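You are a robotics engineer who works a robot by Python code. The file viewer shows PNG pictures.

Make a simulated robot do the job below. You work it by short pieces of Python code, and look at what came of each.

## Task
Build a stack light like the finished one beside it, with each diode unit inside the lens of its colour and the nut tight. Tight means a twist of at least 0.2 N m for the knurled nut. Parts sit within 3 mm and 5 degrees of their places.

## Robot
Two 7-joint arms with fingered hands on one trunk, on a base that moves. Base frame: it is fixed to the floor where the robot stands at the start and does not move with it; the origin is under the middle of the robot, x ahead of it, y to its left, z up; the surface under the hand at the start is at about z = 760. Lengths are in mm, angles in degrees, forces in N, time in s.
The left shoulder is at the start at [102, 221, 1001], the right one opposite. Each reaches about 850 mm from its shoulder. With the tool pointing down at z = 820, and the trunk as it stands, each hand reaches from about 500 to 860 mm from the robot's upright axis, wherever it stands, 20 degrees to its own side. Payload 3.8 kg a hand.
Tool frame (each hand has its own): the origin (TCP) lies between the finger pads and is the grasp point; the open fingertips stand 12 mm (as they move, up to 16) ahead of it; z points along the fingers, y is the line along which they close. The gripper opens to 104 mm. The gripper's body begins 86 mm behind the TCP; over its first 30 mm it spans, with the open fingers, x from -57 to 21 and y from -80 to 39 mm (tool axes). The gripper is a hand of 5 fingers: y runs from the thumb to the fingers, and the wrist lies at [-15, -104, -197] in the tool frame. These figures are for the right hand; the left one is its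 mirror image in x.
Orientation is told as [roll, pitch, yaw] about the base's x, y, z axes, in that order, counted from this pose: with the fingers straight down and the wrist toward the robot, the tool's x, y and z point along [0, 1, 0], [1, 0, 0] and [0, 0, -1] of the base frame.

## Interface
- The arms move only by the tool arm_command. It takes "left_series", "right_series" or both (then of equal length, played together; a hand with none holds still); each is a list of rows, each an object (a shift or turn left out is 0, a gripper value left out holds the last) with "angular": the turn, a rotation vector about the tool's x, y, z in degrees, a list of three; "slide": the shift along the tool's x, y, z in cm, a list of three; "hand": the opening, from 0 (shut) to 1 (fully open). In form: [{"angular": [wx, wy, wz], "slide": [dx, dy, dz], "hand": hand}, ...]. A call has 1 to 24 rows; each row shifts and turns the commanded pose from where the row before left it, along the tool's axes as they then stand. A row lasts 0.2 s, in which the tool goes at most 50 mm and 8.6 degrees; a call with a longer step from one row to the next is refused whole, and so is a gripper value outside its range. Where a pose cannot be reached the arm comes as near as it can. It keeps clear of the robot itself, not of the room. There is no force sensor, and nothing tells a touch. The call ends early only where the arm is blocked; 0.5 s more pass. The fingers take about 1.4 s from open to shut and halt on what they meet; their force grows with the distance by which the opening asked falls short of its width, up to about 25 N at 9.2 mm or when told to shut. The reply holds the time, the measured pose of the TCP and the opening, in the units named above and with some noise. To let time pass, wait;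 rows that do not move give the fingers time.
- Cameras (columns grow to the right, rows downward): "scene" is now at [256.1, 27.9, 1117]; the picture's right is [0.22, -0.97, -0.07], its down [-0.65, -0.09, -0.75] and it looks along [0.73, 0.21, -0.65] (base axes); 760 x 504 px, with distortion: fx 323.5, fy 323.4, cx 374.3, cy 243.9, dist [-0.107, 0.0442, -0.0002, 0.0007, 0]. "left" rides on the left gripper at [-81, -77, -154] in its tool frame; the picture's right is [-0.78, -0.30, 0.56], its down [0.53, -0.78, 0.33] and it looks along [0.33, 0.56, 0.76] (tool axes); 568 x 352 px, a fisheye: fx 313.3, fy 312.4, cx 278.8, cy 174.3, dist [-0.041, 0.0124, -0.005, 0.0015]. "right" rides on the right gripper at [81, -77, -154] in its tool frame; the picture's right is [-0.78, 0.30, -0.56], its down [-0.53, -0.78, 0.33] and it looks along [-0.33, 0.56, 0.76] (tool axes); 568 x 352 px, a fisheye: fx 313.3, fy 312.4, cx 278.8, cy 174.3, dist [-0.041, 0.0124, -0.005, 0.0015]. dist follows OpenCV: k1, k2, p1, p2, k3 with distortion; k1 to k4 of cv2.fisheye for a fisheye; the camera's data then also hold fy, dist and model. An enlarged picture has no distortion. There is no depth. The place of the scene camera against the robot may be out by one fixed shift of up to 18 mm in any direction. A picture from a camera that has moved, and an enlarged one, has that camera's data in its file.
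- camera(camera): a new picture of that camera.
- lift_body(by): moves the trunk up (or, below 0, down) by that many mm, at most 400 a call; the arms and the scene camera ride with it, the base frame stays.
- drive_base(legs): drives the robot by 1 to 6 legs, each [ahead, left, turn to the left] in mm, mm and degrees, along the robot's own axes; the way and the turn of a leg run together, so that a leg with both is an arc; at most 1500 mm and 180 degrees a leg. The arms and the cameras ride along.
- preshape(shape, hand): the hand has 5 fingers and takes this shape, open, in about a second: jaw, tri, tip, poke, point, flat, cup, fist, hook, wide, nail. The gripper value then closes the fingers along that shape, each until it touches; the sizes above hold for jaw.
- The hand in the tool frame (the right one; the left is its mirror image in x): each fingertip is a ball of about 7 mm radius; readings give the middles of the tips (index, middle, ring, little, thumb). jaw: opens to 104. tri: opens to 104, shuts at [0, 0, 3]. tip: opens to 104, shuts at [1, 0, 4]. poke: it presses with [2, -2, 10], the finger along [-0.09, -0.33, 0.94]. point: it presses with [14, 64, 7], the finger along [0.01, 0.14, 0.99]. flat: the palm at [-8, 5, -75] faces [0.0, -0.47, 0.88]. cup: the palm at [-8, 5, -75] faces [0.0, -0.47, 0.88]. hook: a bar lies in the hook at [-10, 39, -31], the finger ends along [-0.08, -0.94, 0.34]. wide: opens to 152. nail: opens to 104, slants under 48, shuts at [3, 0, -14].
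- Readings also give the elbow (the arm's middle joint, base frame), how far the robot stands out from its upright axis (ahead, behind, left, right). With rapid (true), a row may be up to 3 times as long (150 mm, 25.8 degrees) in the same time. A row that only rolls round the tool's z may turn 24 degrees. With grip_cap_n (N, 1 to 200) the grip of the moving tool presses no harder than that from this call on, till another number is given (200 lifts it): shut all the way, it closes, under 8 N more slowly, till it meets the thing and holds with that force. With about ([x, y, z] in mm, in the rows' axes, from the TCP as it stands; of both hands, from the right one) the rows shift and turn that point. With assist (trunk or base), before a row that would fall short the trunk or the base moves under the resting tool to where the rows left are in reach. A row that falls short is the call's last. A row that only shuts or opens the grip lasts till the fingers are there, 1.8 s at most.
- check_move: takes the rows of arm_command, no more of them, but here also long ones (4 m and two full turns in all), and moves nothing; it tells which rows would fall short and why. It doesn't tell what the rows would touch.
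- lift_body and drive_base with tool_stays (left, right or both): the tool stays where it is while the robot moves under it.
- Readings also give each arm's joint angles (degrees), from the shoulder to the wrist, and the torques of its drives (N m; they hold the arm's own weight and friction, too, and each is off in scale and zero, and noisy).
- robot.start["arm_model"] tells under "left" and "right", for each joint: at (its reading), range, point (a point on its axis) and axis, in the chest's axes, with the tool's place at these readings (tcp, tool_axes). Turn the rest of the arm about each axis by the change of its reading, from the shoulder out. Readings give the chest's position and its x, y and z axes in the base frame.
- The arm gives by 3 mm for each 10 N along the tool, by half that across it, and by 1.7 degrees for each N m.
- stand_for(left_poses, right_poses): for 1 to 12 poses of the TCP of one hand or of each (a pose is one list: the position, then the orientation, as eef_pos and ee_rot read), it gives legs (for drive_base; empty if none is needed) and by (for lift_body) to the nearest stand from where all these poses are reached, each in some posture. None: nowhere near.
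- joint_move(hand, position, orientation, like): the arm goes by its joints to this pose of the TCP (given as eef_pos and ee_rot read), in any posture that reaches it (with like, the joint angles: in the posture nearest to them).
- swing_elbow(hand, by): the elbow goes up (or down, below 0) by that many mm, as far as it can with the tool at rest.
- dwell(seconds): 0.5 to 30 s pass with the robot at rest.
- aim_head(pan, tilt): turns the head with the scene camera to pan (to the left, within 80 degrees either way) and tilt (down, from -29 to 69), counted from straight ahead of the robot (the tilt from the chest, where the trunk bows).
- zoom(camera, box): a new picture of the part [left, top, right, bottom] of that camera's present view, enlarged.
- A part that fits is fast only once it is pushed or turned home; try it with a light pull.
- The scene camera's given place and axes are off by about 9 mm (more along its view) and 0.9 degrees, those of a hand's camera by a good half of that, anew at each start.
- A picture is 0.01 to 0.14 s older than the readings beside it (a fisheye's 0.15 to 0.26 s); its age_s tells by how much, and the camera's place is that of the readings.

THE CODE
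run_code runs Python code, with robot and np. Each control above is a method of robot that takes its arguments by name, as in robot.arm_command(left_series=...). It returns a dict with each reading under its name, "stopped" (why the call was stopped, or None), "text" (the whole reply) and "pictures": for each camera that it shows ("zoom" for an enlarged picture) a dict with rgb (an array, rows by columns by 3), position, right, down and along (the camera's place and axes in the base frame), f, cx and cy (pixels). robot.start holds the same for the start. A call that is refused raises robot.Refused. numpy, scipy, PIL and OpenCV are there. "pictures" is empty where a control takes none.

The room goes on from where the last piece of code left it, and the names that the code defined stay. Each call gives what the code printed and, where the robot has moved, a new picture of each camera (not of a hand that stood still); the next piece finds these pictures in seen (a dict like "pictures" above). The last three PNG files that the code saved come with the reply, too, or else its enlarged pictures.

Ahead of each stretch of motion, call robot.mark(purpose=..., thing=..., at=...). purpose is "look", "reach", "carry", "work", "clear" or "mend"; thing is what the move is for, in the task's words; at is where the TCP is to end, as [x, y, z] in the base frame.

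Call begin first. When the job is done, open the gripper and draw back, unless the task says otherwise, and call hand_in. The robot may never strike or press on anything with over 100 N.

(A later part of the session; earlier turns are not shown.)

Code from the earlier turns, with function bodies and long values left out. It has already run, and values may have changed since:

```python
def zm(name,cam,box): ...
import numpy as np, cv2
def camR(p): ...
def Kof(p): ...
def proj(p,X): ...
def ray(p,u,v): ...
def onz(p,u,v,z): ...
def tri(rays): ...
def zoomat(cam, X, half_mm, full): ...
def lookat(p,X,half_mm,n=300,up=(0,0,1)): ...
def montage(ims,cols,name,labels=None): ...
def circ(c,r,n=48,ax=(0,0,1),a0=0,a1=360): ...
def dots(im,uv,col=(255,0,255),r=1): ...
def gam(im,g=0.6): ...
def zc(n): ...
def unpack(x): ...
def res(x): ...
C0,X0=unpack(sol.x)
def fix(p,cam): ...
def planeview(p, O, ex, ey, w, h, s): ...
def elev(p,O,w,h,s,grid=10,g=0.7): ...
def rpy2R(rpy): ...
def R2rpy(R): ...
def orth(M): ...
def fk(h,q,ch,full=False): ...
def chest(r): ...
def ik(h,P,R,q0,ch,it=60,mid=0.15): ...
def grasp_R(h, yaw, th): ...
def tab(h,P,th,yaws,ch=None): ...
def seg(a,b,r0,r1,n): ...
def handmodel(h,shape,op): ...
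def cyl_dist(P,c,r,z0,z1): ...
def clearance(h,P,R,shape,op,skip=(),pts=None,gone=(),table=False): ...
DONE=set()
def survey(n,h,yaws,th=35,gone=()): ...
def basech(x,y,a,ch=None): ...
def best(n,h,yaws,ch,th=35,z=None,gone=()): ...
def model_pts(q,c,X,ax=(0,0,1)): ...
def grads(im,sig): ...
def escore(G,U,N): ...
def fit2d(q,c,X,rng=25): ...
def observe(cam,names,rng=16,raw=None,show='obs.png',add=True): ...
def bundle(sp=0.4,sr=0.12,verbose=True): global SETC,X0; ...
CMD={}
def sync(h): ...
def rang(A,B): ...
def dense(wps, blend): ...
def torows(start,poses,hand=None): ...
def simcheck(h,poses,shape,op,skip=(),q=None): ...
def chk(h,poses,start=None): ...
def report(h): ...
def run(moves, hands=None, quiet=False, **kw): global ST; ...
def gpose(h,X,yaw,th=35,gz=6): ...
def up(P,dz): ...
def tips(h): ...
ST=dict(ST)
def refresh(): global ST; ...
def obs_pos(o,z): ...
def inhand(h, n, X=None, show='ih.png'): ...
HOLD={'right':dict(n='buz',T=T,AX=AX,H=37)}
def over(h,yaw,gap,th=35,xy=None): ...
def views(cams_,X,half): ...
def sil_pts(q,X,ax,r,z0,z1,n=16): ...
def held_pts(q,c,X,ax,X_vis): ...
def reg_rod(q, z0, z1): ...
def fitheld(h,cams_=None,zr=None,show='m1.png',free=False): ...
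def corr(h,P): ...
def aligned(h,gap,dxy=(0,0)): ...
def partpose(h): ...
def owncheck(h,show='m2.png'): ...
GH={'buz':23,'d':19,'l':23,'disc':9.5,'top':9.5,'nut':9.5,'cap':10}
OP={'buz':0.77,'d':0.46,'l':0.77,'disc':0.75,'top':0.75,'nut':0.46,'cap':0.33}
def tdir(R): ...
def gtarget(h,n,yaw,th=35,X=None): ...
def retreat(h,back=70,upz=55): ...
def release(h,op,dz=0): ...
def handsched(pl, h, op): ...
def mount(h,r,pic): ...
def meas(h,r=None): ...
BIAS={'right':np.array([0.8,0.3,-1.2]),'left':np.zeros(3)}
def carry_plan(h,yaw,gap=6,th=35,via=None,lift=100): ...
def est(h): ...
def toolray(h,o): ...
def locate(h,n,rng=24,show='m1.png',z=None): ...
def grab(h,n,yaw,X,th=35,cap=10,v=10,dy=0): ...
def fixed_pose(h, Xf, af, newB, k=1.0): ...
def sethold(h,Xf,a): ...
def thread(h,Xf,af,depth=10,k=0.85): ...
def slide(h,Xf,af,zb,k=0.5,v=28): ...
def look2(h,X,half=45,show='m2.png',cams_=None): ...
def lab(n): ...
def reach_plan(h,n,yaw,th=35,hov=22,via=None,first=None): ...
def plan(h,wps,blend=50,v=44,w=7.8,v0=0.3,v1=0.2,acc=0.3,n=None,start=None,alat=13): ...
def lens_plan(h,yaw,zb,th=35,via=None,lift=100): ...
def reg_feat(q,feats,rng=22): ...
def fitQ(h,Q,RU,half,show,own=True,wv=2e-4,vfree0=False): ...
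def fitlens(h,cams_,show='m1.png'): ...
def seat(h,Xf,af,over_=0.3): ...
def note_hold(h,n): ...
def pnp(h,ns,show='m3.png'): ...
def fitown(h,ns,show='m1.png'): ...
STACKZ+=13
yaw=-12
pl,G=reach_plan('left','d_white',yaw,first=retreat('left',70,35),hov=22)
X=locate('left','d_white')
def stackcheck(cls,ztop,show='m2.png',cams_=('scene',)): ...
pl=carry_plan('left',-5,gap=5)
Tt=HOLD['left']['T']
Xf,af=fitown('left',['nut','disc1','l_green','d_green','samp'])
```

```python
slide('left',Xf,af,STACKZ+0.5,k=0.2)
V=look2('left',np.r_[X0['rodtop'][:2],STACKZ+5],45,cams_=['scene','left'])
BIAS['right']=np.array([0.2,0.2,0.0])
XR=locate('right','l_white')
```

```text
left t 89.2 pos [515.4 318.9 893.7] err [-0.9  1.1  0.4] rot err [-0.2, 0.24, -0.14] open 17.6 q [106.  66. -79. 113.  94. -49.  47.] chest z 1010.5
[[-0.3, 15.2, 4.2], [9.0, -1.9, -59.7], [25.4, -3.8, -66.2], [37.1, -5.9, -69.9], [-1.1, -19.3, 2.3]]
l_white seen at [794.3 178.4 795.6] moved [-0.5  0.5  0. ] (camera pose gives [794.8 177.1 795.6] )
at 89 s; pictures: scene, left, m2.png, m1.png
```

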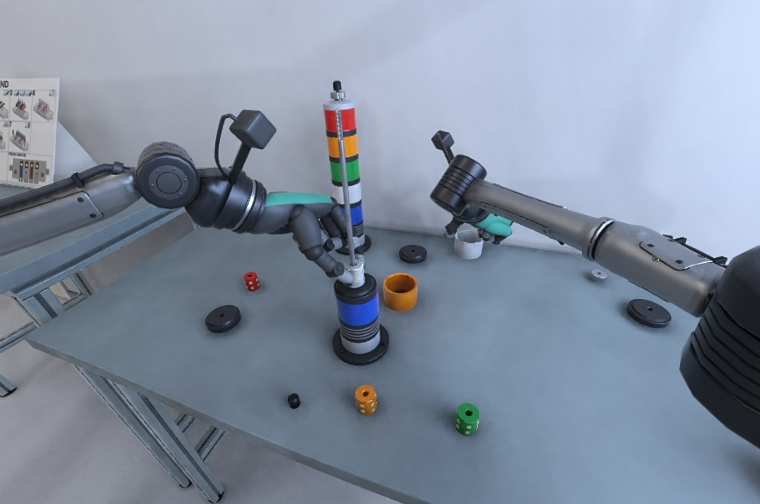

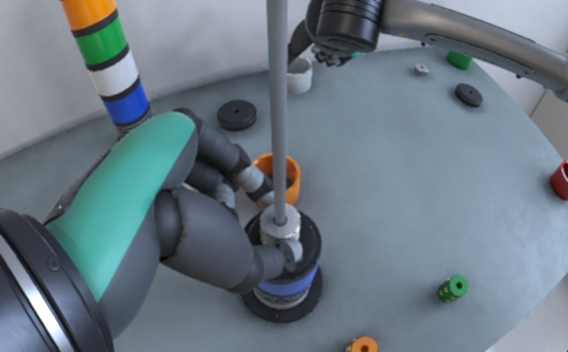

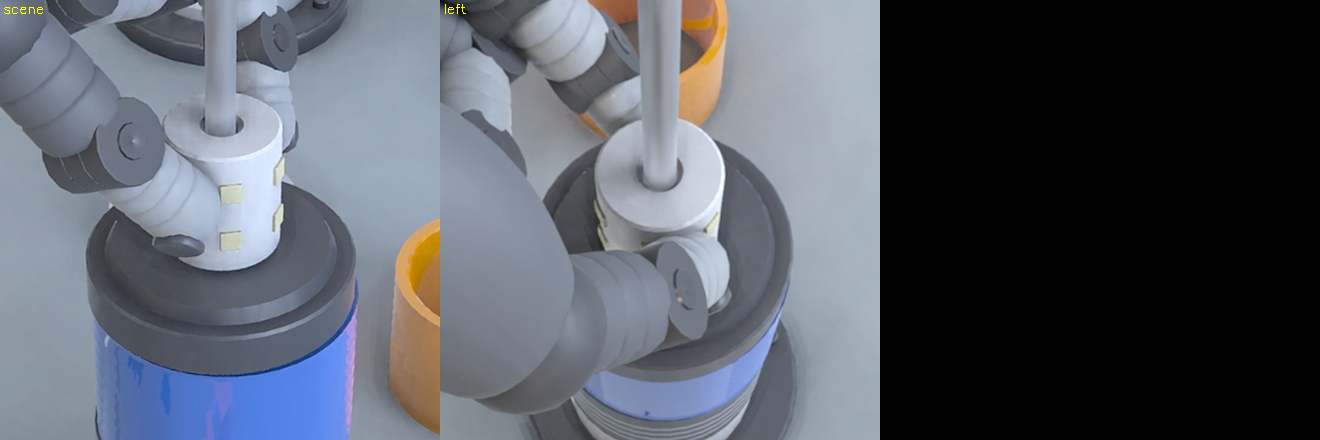

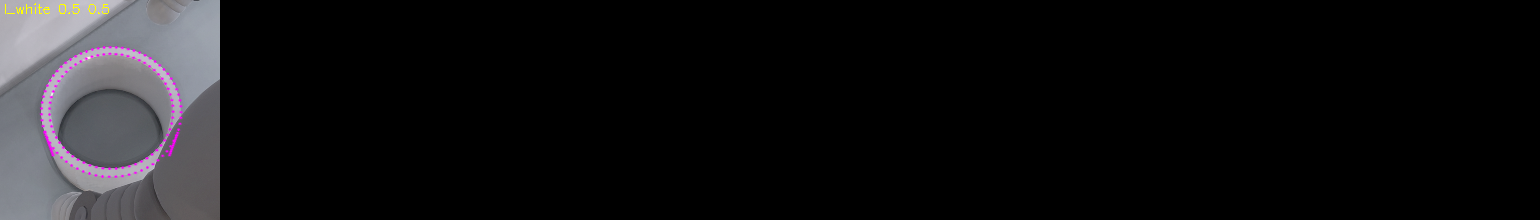

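```python
DONE.add('d_white')
yawL=22
pl,G=reach_plan('left','disc4',yawL,first=retreat('left',70,30),hov=24)
simcheck('left',pl[:3],'tip',44); simcheck('left',pl[3:]+[G],'tip',78,skip=('disc4',))
robot.mark(purpose='clear',thing='white diode unit',at=retreat('left',70,30)[0].tolist())
release('left',0.42,-0.5)
plL,G=reach_plan('left','disc4',yawL,first=retreat('left',70,30),hov=24)
GR=gtarget('right','l_white',-60,X=XR); GR=(GR[0]-BIAS['right']+1.5*GR[1][:,1],GR[1]); plR=plan('right',[GR],v=10)
robot.mark(purpose='reach',thing='white lens (right hand) and a black spacer disc (left hand)',at=GR[0].tolist())
run({'left':plL,'right':plR+[GR]*2},{'left':handsched(plL,'left',OP['disc']),'right':[None]*(len(plR)+1)+[0.0]},grip_cap_n=8)
print(ST['right_fingertips'])
note_hold('right','l_white')
via=[(CMD['right'][0]+[-8,-5,70],CMD['right'][1]),(np.array([600,235,1148.]),grasp_R('right',8,35))]
pl=lens_plan('right',18,STACKZ+5,via=via)
simcheck('right',pl,'tri',56,skip=('l_white','stack')); chk('right',pl)
```

```text
left 3 rows; joint margin (32, 4, 0) ikerr 0.0 qend [102.  72. -71. 109. 101. -53.  37.] clear [('stack', (13, 0)), ('rod', (17, 0)), ('l_orange', (106, 0)), ('flange', (117, 0))]
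left 9 rows; joint margin (33, 4, 3) ikerr 0.0 qend [ 84.  91. -77. 109.  91. -29.  44.] clear [('table', (0, 8)), ('d_red', (28, 8)), ('stack', (79, 0)), ('rod', (97, 0))]
left t 93.9 pos [495.9 553.6 797.2] err [-0.6  2.6  2.2] rot err [0.1, 0.02, 0.03] open 80.2 q [ 90.  92. -80. 110.  92. -33.  44.] chest z 1015.5
right t 93.9 pos [793.1 175.8 785.4] err [ 0.  -0.  -0.1] rot err [0.21, 0.21, 0.03] open 51.6 q [ 104.   -3.  -96.   33. -136.   66.  -53.] chest z 1015.5
[[8.7, 32.3, 4.1], [-9.3, 32.1, 3.9], [-25.4, -6.9, -56.2], [-35.8, -7.6, -62.5], [-0.2, -35.5, 2.9]]
l_white seen at [793.9 178.7 795.6] moved [-0.8  0.9  0. ] (camera pose gives [793.8 178.5 795.6] )
in hand [ 7.4 -2.  -7.2]
right 24 rows; joint margin (22, 2, 0) ikerr 0.0 qend [ 111.   29.  -84.  102. -109.   52. -100.] clear [('table', (22, 0)), ('rod', (22, 17)), ('wall', (27, 0)), ('disc2', (49, 0))]
check: every row is in reach
right fingertips at the last pose, as now bent (base frame): [[545.0, 336.0, 906.0], [550.0, 322.0, 896.0], [527.0, 265.0, 936.0], [530.0, 253.0, 934.0], [484.0, 308.0, 902.0]]
at 94 s; pictures: scene, right, left, ih.png
```

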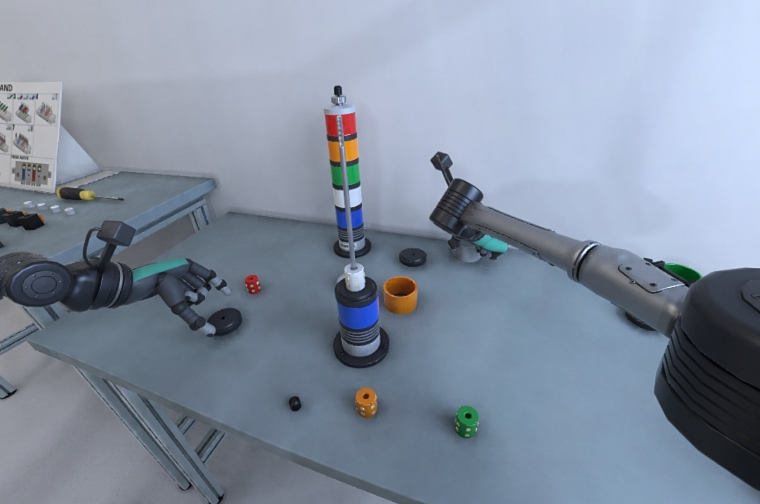

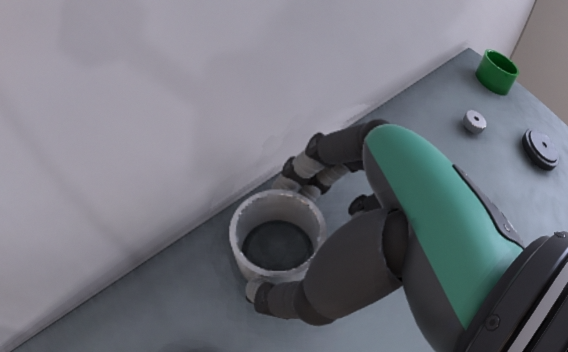

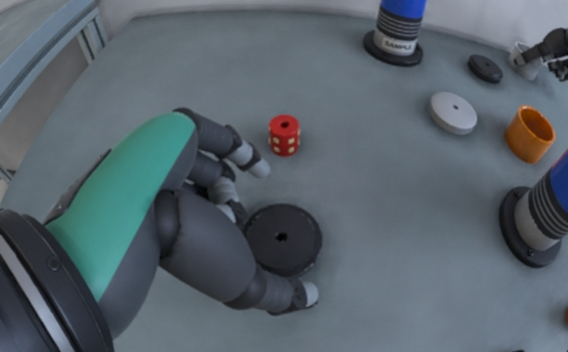

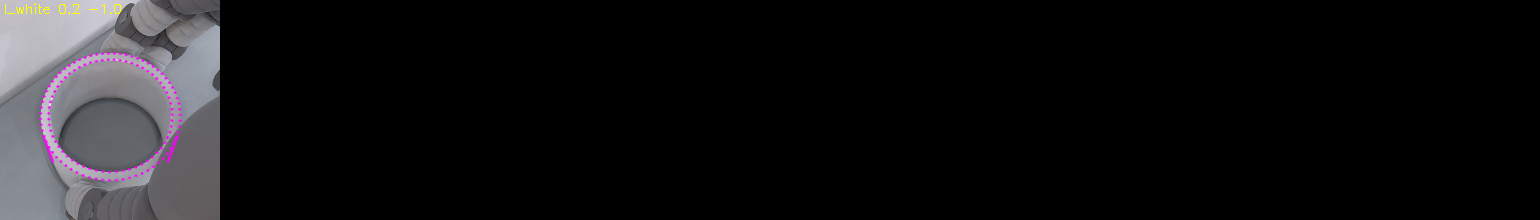

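```python
lib15=r'''
def fitlens2(h,show='m1.png'):
    Hd=HOLD[h]; p,R=est(h); X=p+R@Hd['T']; cen=np.r_[X0['rodtop'][:2],X[2]-24]; half=52
    V=views(['scene',h],cen,half*1.2); Q={};RU={}
    q=lookat(V['scene'],cen,half,460)
    Q['scene'],s,RU['scene']=reg_feat(q,[(2.9,X[2]-2,X[2]+45),(28,STACKZ-5,STACKZ-36)]); print('scene shift %.2f'%(s*2*half/460),end='; ')
    q=lookat(V[h],cen,half,460); D=np.r_[X0['rodtop'][:2],STACKZ+28]
    uv,_=fit2d(q,'d',D,16); sh=uv-proj(q,D)[0]; q=dict(q); q['cy']+=sh[1]
    Q[h],s,U=reg_feat(q,[(2.9,STACKZ+32,X[2]+50)]); print('own shift',np.round(np.r_[sh,s]*2*half/460,2).tolist(),end='; ')
    RU[h]=np.vstack([U,proj(Q[h],circ(D,11.7,30))])
    return fitQ(h,Q,RU,half,show,wv=4e-3)
'''
open('lib15.py','w').write(lib15); exec(lib15)
pl=lens_plan('right',28,STACKZ+5,via=[via[0],(np.array([600,235,1148.]),grasp_R('right',14,35))])
simcheck('right',pl,'tri',56,skip=('l_white','stack'))
robot.mark(purpose='carry',thing='white lens over the rod onto the disc',at=(pl[-1][0]-[0,0,8]).tolist())
run({'right':pl}); print(ST['right_fingertips'])
Xf,af=fitlens2('right')
```

```text
right 24 rows; joint margin (22, 2, 0) ikerr 0.0 qend [ 108.   28.  -80.   96.  -99.   51. -119.] clear [('table', (22, 0)), ('rod', (22, 17)), ('wall', (27, 0)), ('disc2', (49, 0))]
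right t 99.2 pos [517.2 317.5 905. ] err [0.4 0.8 1.4] rot err [0.08, -0.12, -0.24] open 49.0 q [ 104.   27.  -76.   96. -102.   54. -119.] chest z 1015.5
[[8.5, 30.3, 4.3], [-8.5, 31.2, 4.4], [-25.5, -3.8, -65.5], [-36.9, -5.6, -70.5], [0.9, -33.9, 2.4]]
scene shift 0.11; own shift [-0.03, 0.96, -0.43]; 
fit [2.31, 2.13, 1.09, 0.35, -2.02, 0.62] bottom - rod axis [2.2, 2.76] bottom z 878.8 (tip -204.7, stack +6.1) tilt [0.35, -2.02]
at 99 s; pictures: scene, right, m1.png
```

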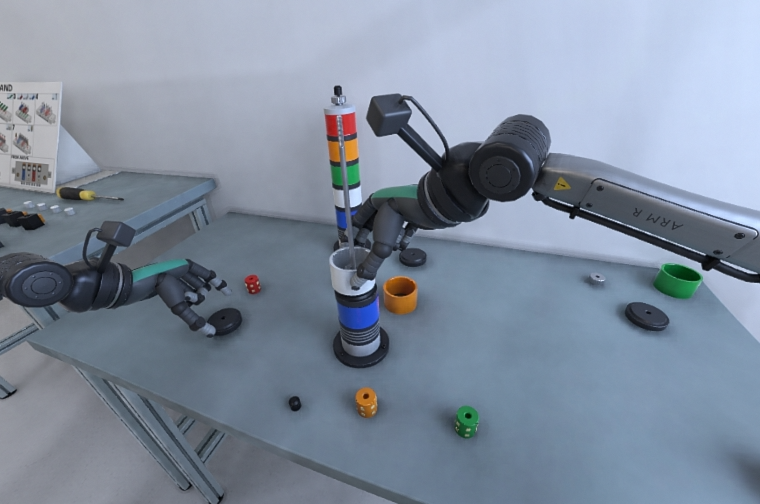

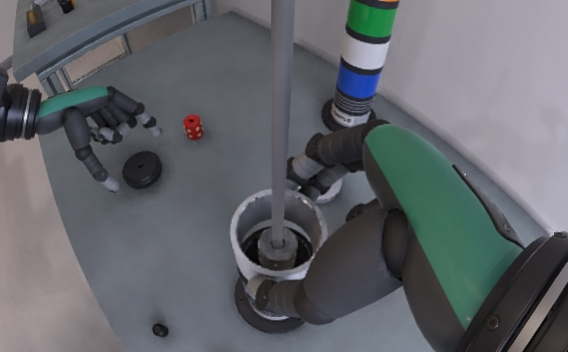

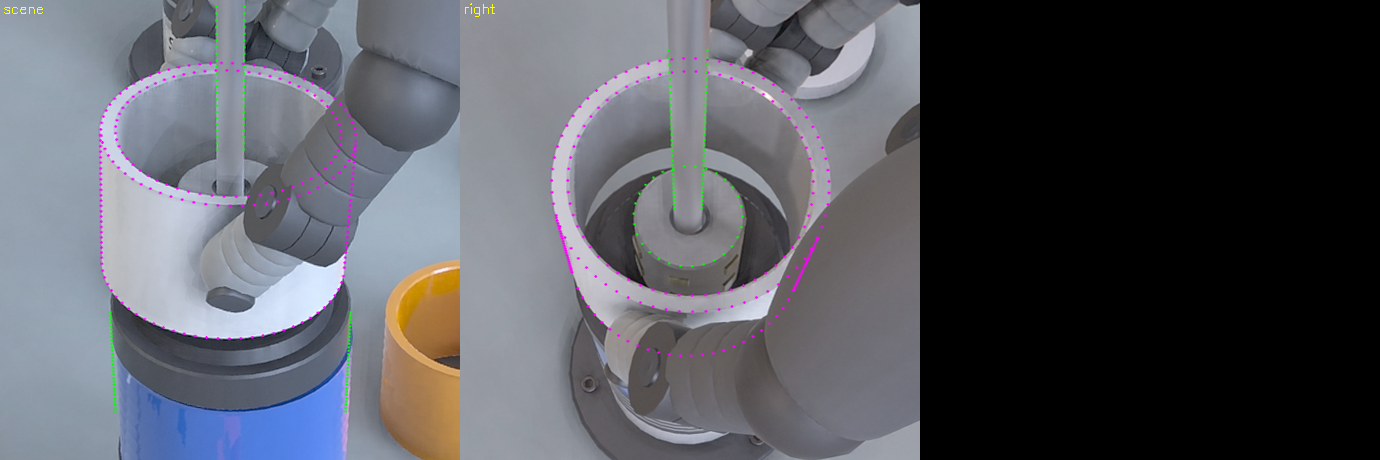

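```python
def seat(h,Xf,af,over_=0.3):
    sethold(h,Xf,af); xy=X0['rodtop'][:2]; B=Xf-af*36; xy=xy+0.12*(B[:2]-xy)
    A=fixed_pose(h,Xf,af,np.r_[xy,STACKZ+2.5],0.9); E=up(A,-5.5-over_)
    pl=plan(h,[A],v=2.5,w=1.5)+[up(A,-1),up(A,-2.6),up(A,-4.4),E]
    run({h:pl}); print(ST[h+'_fingertips'])
seat('right',Xf,af)
Xf,af=fitlens2('right')
```

```text
right t 101.3 pos [515.5 316.7 896.3] err [0.8 1.6 2. ] rot err [0.44, 0.06, -0.37] open 49.0 q [ 104.   27.  -76.   97. -103.   55. -119.] chest z 1015.5
[[8.5, 30.3, 4.3], [-8.5, 31.2, 4.4], [-25.5, -3.8, -65.5], [-36.9, -5.6, -70.5], [0.9, -33.9, 2.4]]
scene shift 0.14; own shift [0.08, 1.07, -0.25]; 
fit [-0.24, 0.33, 1.46, 0.25, 0.24, -0.11] bottom - rod axis [-0.06, 0.59] bottom z 870.9 (tip -212.6, stack -1.8) tilt [0.29, 0.04]
at 101 s; pictures: scene, right, m1.png
```

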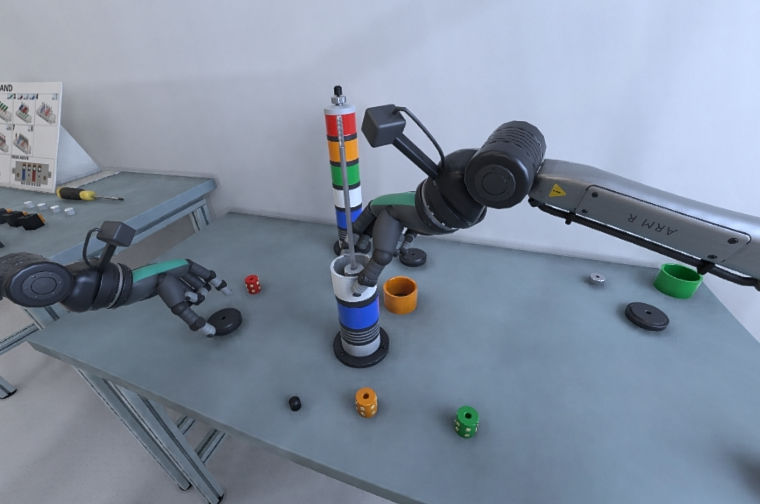

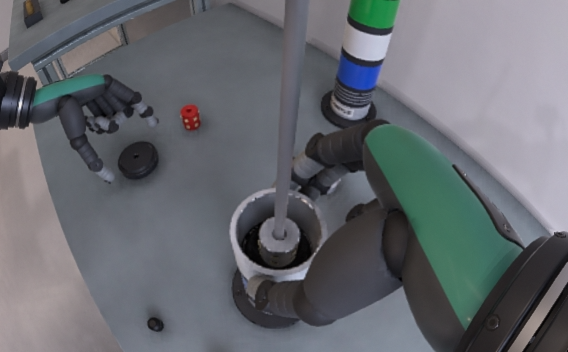

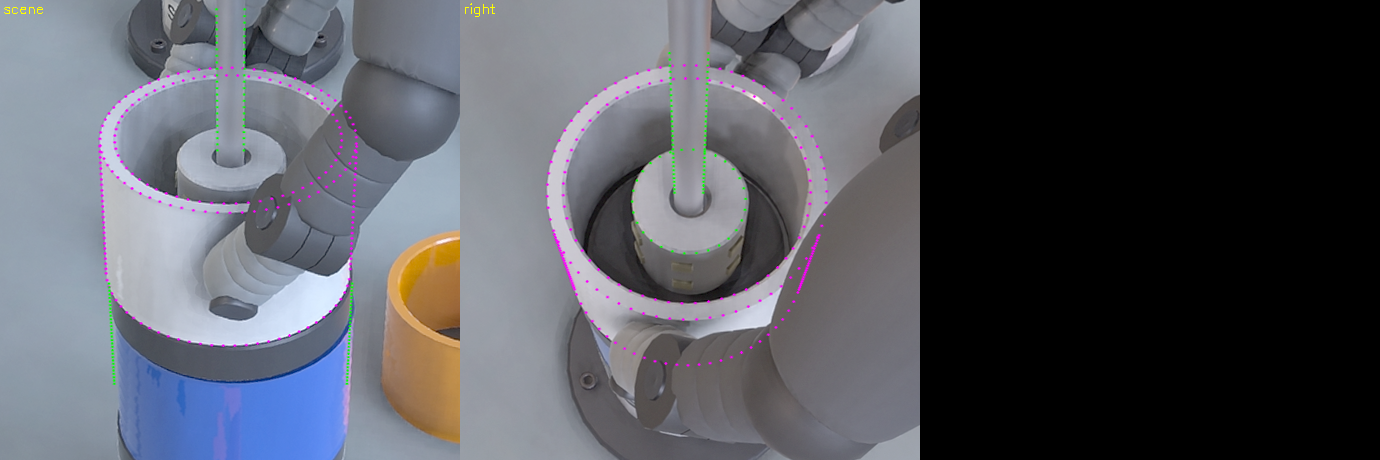

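```python
DONE.add('l_white'); STACKZ+=33; GH['disc']=10.7; GH['top']=10.2
XL=locate('left','disc4')
rt=retreat('right',75,40)
for yaw in (20,30,40):
    pl,G=reach_plan('right','d_green',yaw,first=rt,hov=45)
    print(yaw); simcheck('right',pl+[G],'tri',80,skip=('d_green',))
robot.mark(purpose='clear',thing='white lens',at=rt[0].tolist())
release('right',0.75,-1.3)
plR,G=reach_plan('right','d_green',30,first=retreat('right',75,40),hov=45)
GL=gtarget('left','disc4',yawL,X=XL); GL=(GL[0]-BIAS['left']+2*GL[1][:,1],GL[1]); plL=plan('left',[GL],v=8)
robot.mark(purpose='reach',thing='black spacer disc (left hand) and green diode unit (right hand)',at=GL[0].tolist())
run({'right':plR,'left':plL+[GL]*2},{'left':[None]*(len(plL)+1)+[0.0]},grip_cap_n=8)
ST=robot.preshape(shape='tip',hand='right')
print(ST['left_fingertips'],ST['left_opening'],ST['right_fingertips'])
note_hold('left','disc4')
stackcheck('l',STACKZ)
```

```text
disc4 seen at [496.6 550.1 775.9] moved [-0.6 -0.5  0. ] (camera pose gives [497.3 551.1 775.9] )
20
right 13 rows; joint margin (8, 4, 10) ikerr 0.0 qend [  87.   66.  -81.  134. -123.   42. -105.] clear [('table', (5, 12)), ('stack', (11, 0)), ('rod', (36, 0)), ('d_orange', (84, 12))]
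30
right 13 rows; joint margin (14, 4, 11) ikerr 0.0 qend [  87.   65.  -80.  129. -106.   39. -127.] clear [('table', (5, 12)), ('stack', (11, 0)), ('rod', (36, 0)), ('d_orange', (76, 12))]
40
right 13 rows; joint margin (20, 4, 11) ikerr 0.0 qend [  82.   61.  -73.  123.  -91.   43. -148.] clear [('table', (5, 12)), ('stack', (11, 0)), ('rod', (36, 0)), ('d_orange', (68, 12))]
right t 106.0 pos [424.3 160.2 825.1] err [ 0.9  0.8 -1.4] rot err [0.26, -0.22, -0.28] open 76.3 q [  90.   65.  -74.  130. -101.   45. -126.] chest z 1011.7
left t 106.0 pos [498.8 553.9 772.2] err [1.1 2.6 0. ] rot err [0.13, -0.03, -0.11] open 53.4 q [ 88.  91. -82. 109.  91. -29.  43.] chest z 1011.7
[[-0.1, 30.5, 3.8], [8.2, -4.0, -54.9], [24.4, -7.2, -61.7], [36.3, -8.1, -68.2], [0.1, -34.2, 3.5]] 49.4 [[1.0, 57.0, 3.1], [-9.2, -3.5, -45.5], [-24.7, -7.0, -55.0], [-37.7, -8.3, -61.9], [0.1, -59.0, 2.0]]
disc4 seen at [496.7 551.2 775.9] moved [-0.5  0.7  0. ] (camera pose gives [497.2 552.4 775.9] )
in hand [-2.4 -1.5 -1.7]
scene stack top at z 906.7 (expected 905.7), side 0.3
at 107 s; pictures: scene, right, left, m1.png, ih.png, m2.png
```

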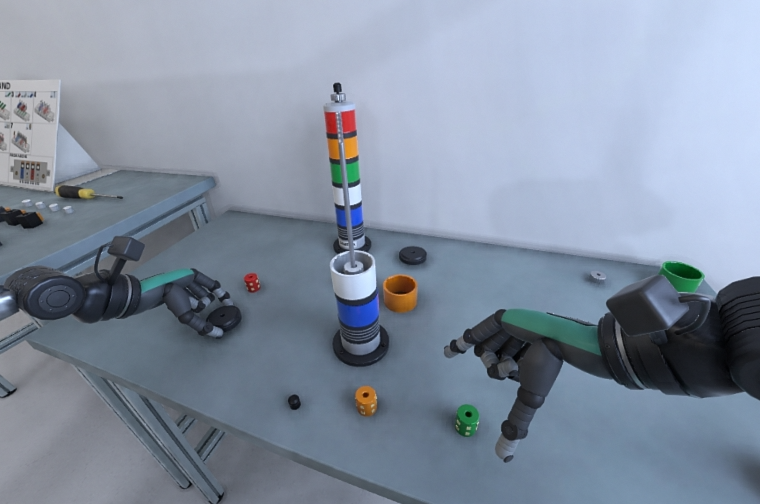

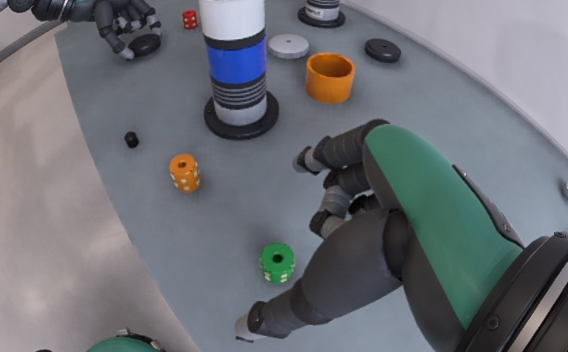

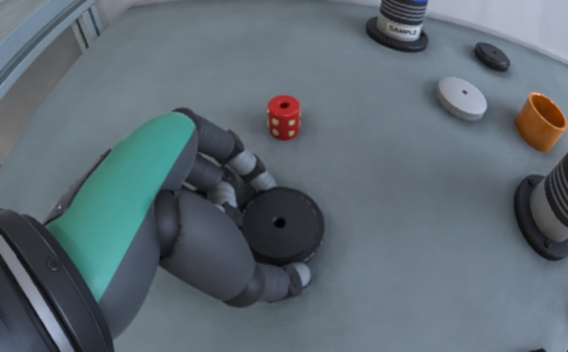

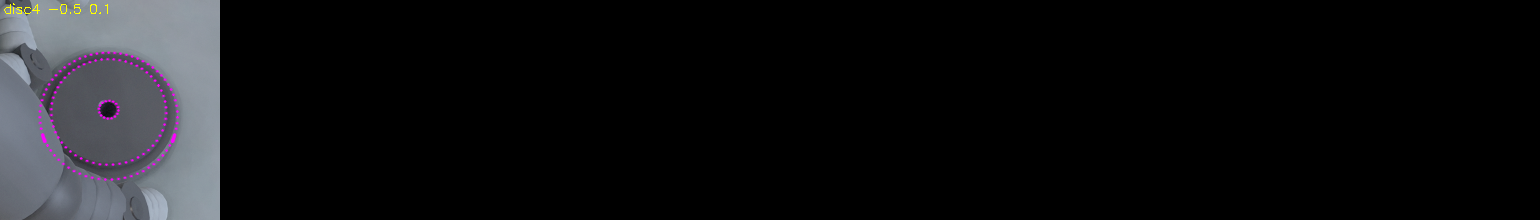

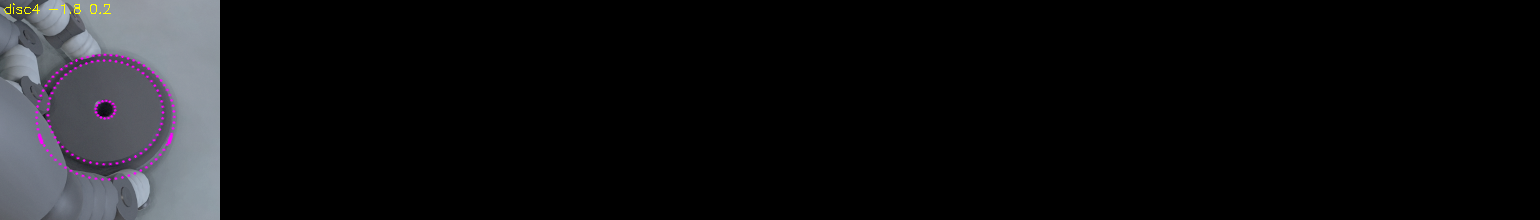

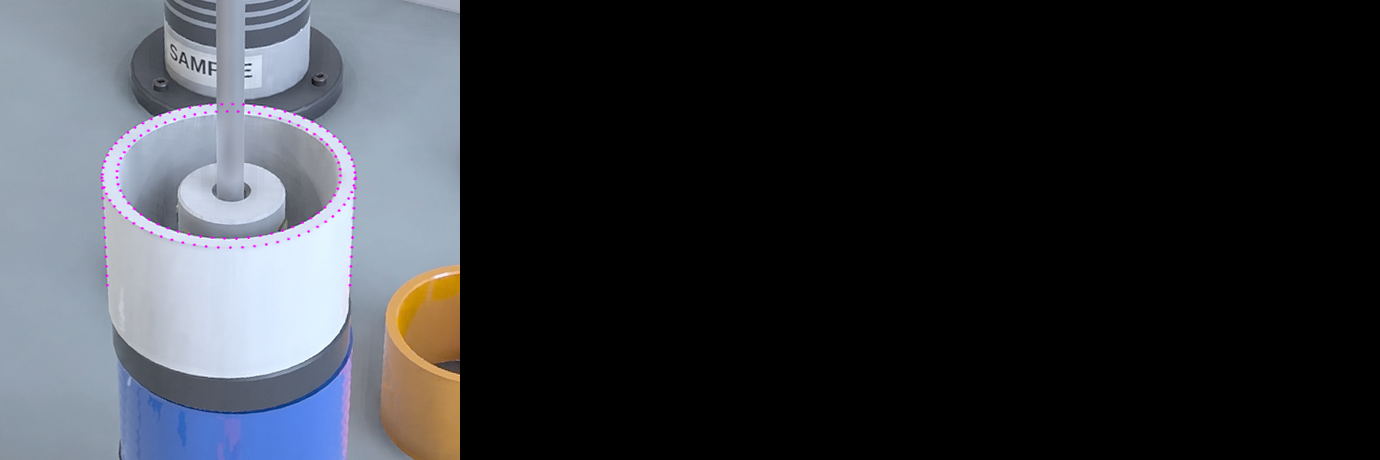

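```python
STACKZ=906.3
pl=carry_plan('left',-5,gap=5)
simcheck('left',pl,'tip',56,skip=('disc4',))
robot.mark(purpose='carry',thing='black spacer disc onto the rod',at=[515,320,STACKZ+10])
run({'left':pl}); print(ST['left_fingertips'])
Xf,af=fitown('left',['nut','disc1','l_green','samp','disc2','d_orange'])
```

```text
left 16 rows; joint margin (30, 6, 10) ikerr 0.0 qend [116.  50. -56.  94.  99. -80.  50.] clear [('table', (13, 0)), ('rod', (24, 15)), ('d_red', (33, 0)), ('stack', (153, 5))]
left t 110.7 pos [ 515.9  317.7 1100.7] err [-0.1  0.5 -0.1] rot err [0.08, -0.09, -0.04] open 49.3 q [123.  53. -66.  95. 104. -75.  49.] chest z 1017.0
[[-0.1, 30.5, 3.8], [7.8, -1.9, -59.1], [25.1, -4.6, -65.1], [37.1, -6.4, -70.9], [0.1, -34.2, 3.5]]
pnp [-0.57, -0.07, -0.22, 0.06, -0.01, -0.06] [('nut', 0.1), ('disc1', 0.3), ('l_green', 0.1), ('samp', 0.1), ('disc2', 0.3)]
scene shift 0.11; 
fit [1.97, 0.2, 0.41, -0.13, 0.41, 0.67] bottom - rod axis [1.99, 0.14] bottom z 1088.9 (tip +5.4, stack +182.6) tilt [-0.13, 0.41]
at 111 s; pictures: scene, left, m3.png, m1.png
```

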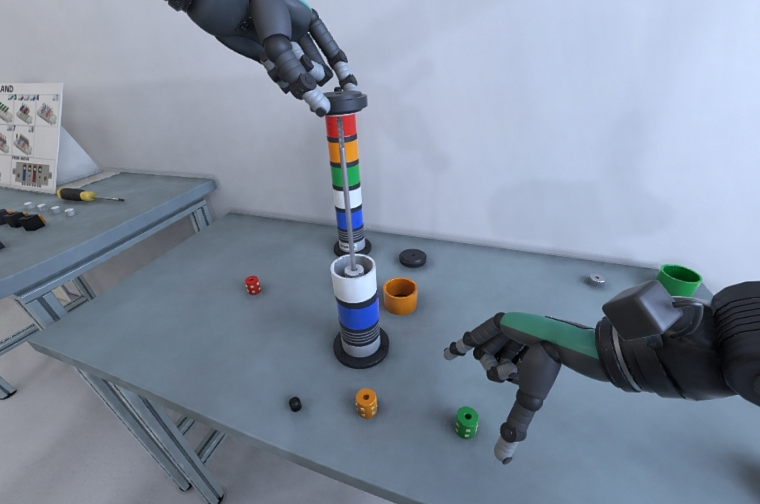

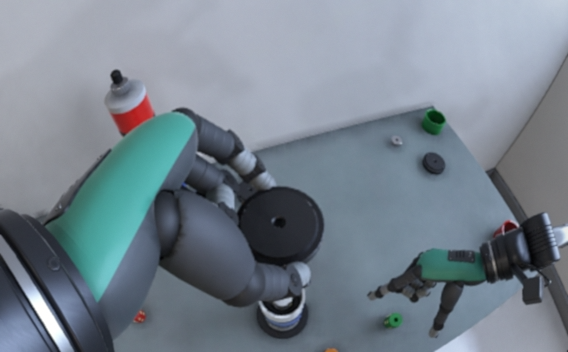

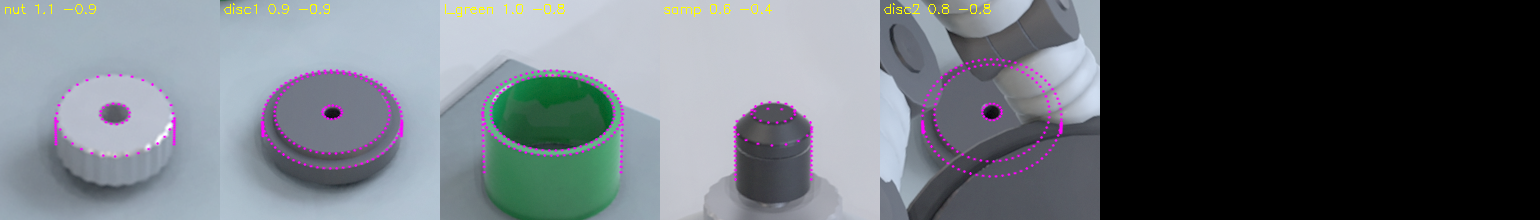

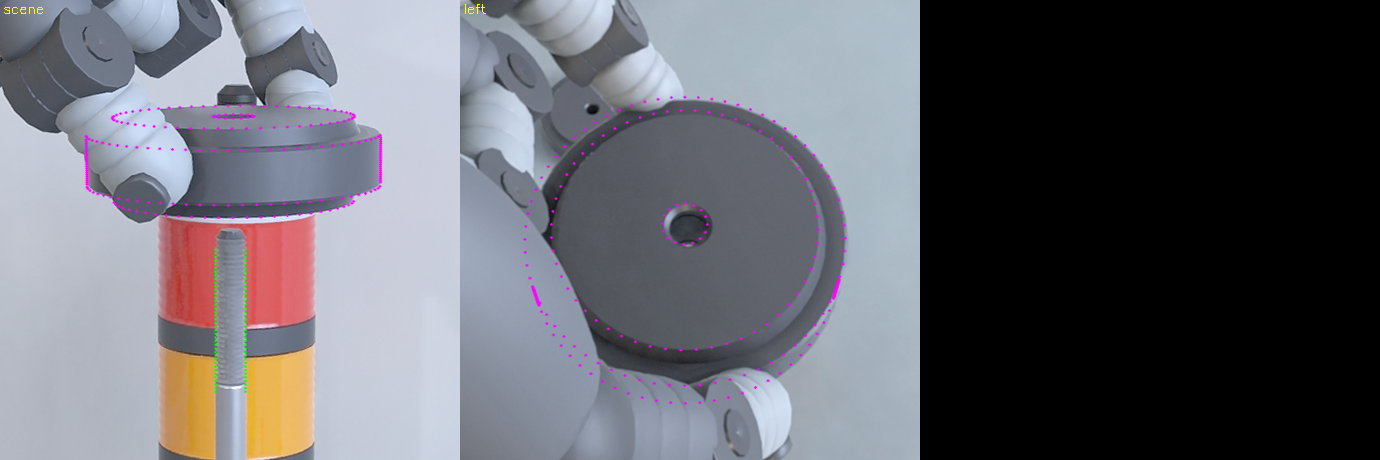

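```python
Xf=Xf-[0.5,0,0]
thread('left',Xf,af,depth=12,k=0.5)
Xf,af=fitown('left',['nut','disc1','l_green','samp','d_green'])
```

```text
[[-0.1, 30.5, 3.8], [7.8, -1.9, -59.1], [25.1, -4.6, -65.1], [37.1, -6.4, -70.9], [-1.2, -33.8, 3.4]]
pnp [0.72, -0.33, -0.11, -0.01, 0.06, 0.11] [('nut', 0.2), ('disc1', 0.1), ('l_green', 0.2), ('samp', 0.1), ('d_green', 0.1)]
scene shift 0.27; 
fit [1.36, 0.18, 0.34, 0.66, 0.63, 0.47] bottom - rod axis [1.27, 0.09] bottom z 1071.8 (tip -11.7, stack +165.5) tilt [0.59, 0.84]
at 113 s; pictures: scene, left, m3.png, m1.png
```

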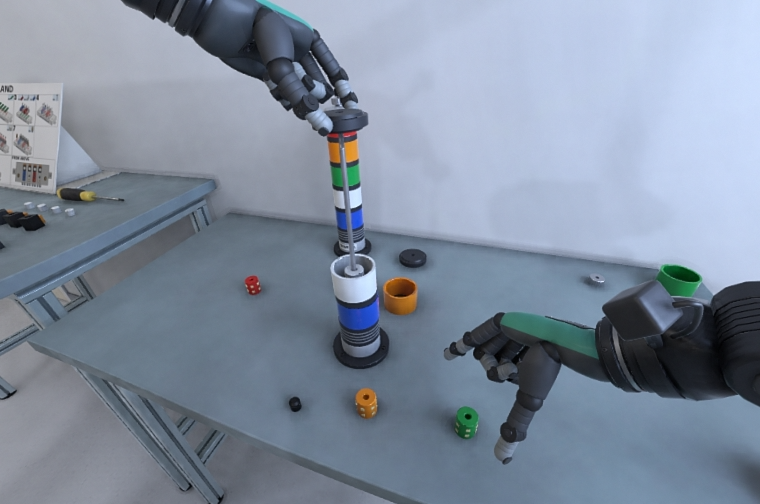

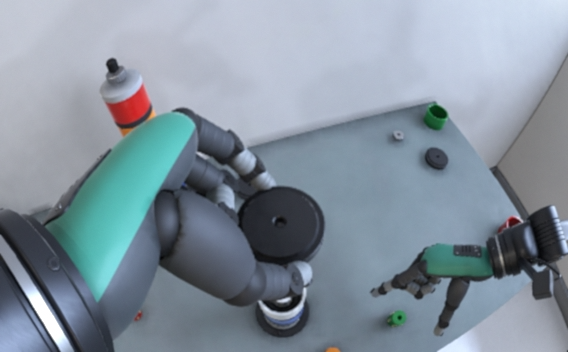

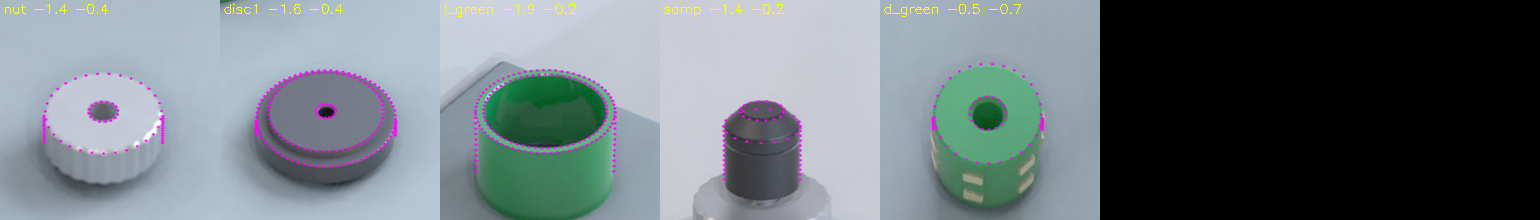

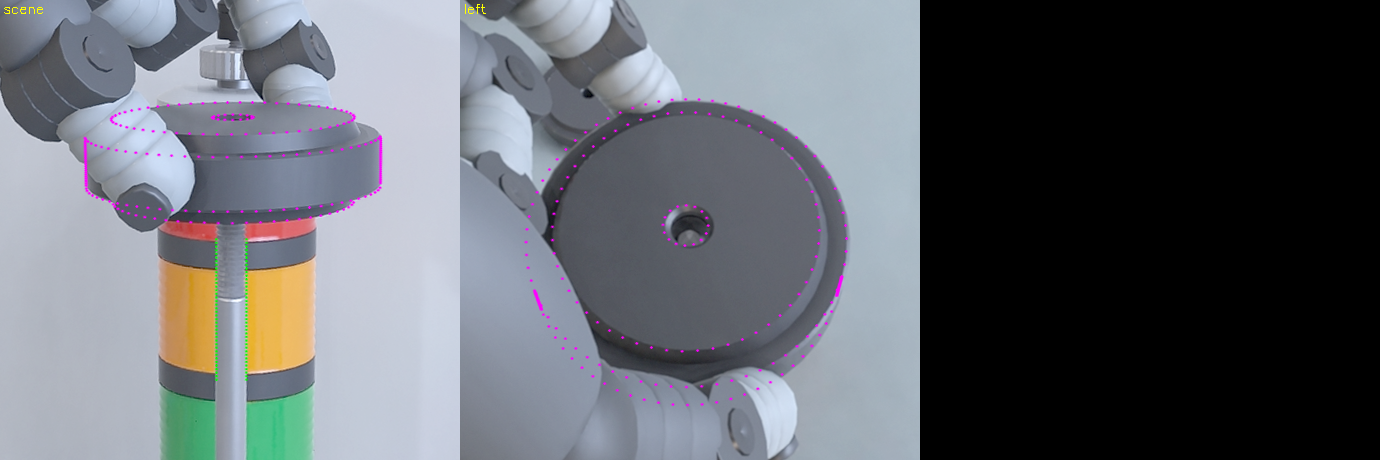

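```python
slide('left',Xf,af,STACKZ-3+0.3,k=0.4)
V=look2('left',np.r_[X0['rodtop'][:2],STACKZ],48,cams_=['scene','left'])
XR=locate('right','d_green')
```

```text
left t 116.1 pos [514.1 317.5 915.9] err [0.3 0.7 0.7] rot err [0.0, 0.29, 0.06] open 49.2 q [106.  65. -75. 112.  94. -53.  49.] chest z 1013.5
[[-0.1, 30.5, 3.8], [8.8, -1.2, -58.8], [25.1, -4.6, -65.1], [37.1, -6.4, -70.9], [0.1, -34.1, 3.0]]
d_green seen at [421.8 161.2 787.8] moved [-0.8 -0.1  0. ] (camera pose gives [422.3 161.7 787.8] )
at 116 s; pictures: scene, left, m2.png, m1.png
```

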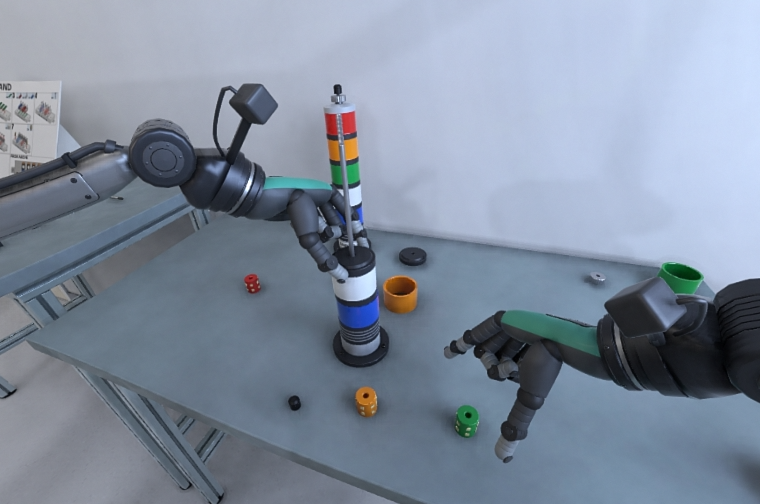

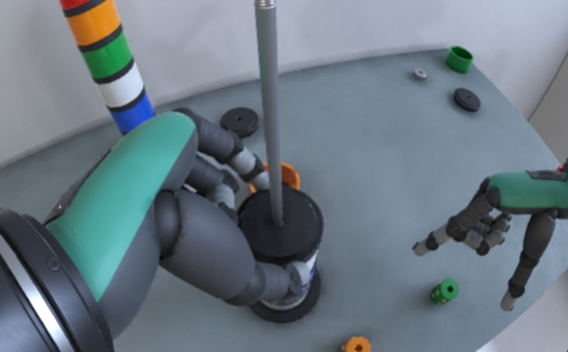

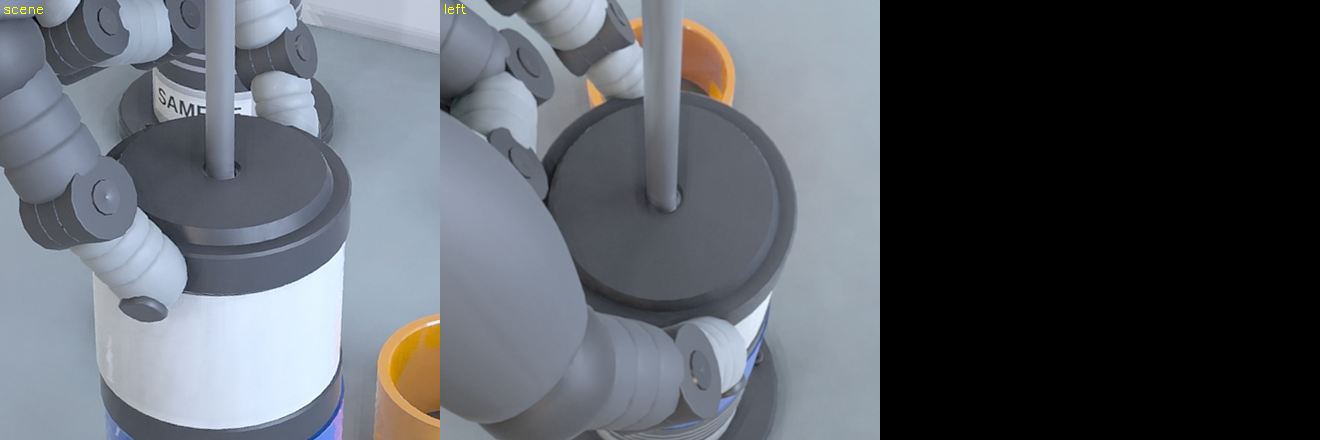

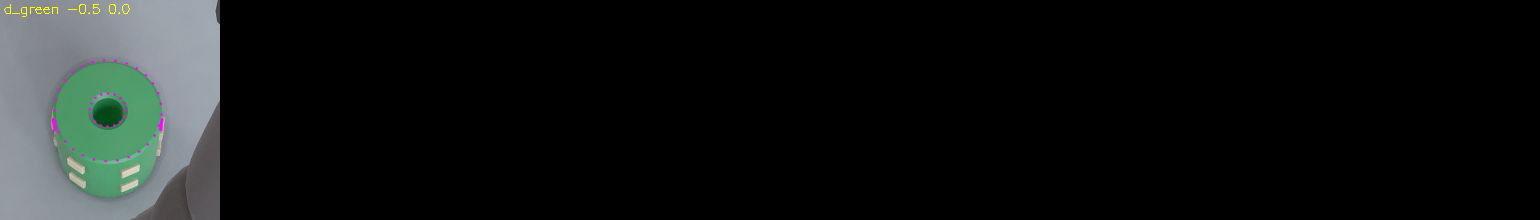

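```python
DONE.add('disc4'); STACKZ+=13
robot.mark(purpose='clear',thing='black spacer disc',at=retreat('left',70,25)[0].tolist())
release('left',0.72,-0.8)
plL,G=reach_plan('left','d_red',12,first=retreat('left',70,25),hov=26)
simcheck('left',plL[:3],'tip',76); simcheck('left',plL[3:]+[G],'tip',48,skip=('d_red',))
GR=gtarget('right','d_green',30,X=XR); GR=(GR[0]-BIAS['right']+2*GR[1][:,1],GR[1]); plR=plan('right',[GR],v=10)
robot.mark(purpose='reach',thing='green diode unit (right hand) and red diode unit (left hand)',at=GR[0].tolist())
run({'left':plL,'right':plR+[GR]*2},{'left':handsched(plL,'left',OP['d']),'right':[OP['d']]+[None]*(len(plR))+[0.0]},grip_cap_n=8)
print(ST['right_fingertips'])
note_hold('right','d_green')
stackcheck('disc',STACKZ)
```

```text
left 3 rows; joint margin (32, 4, 0) ikerr 0.0 qend [102.  69. -68. 106. 101. -57.  37.] clear [('stack', (10, 0)), ('rod', (28, 0)), ('l_orange', (119, 0)), ('d_orange', (132, 0))]
left 9 rows; joint margin (42, 4, 0) ikerr 0.0 qend [ 80.  69. -63.  81. 103. -44.  18.] clear [('table', (9, 8)), ('stack', (68, 0)), ('rod', (93, 0)), ('samp', (138, 1))]
left t 120.5 pos [587.9 554.5 807.3] err [-0.7 -0.8  0.9] rot err [-0.26, 0.23, -0.1] open 48.0 q [ 92.  71. -75.  82. 108. -44.  18.] chest z 1011.7
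right t 120.5 pos [424.7 161.4 781.8] err [0.4 1.1 0.4] rot err [0.31, -0.14, -0.24] open 30.8 q [  87.   64.  -79.  129. -107.   40. -126.] chest z 1011.7
[[0.7, 22.1, 3.8], [-9.2, -2.5, -46.6], [-24.7, -7.0, -55.0], [-36.0, -8.0, -62.3], [0.0, -22.5, 2.7]]
d_green seen at [422.6 160.2 787.8] moved [ 0.  -1.1  0. ] (camera pose gives [422.8 161.3 787.8] )
in hand [ 4.3 -1.8 -4.8]
scene stack top at z 918.9 (expected 919.3), side -0.0
at 121 s; pictures: scene, right, left, ih.png, m2.png
```

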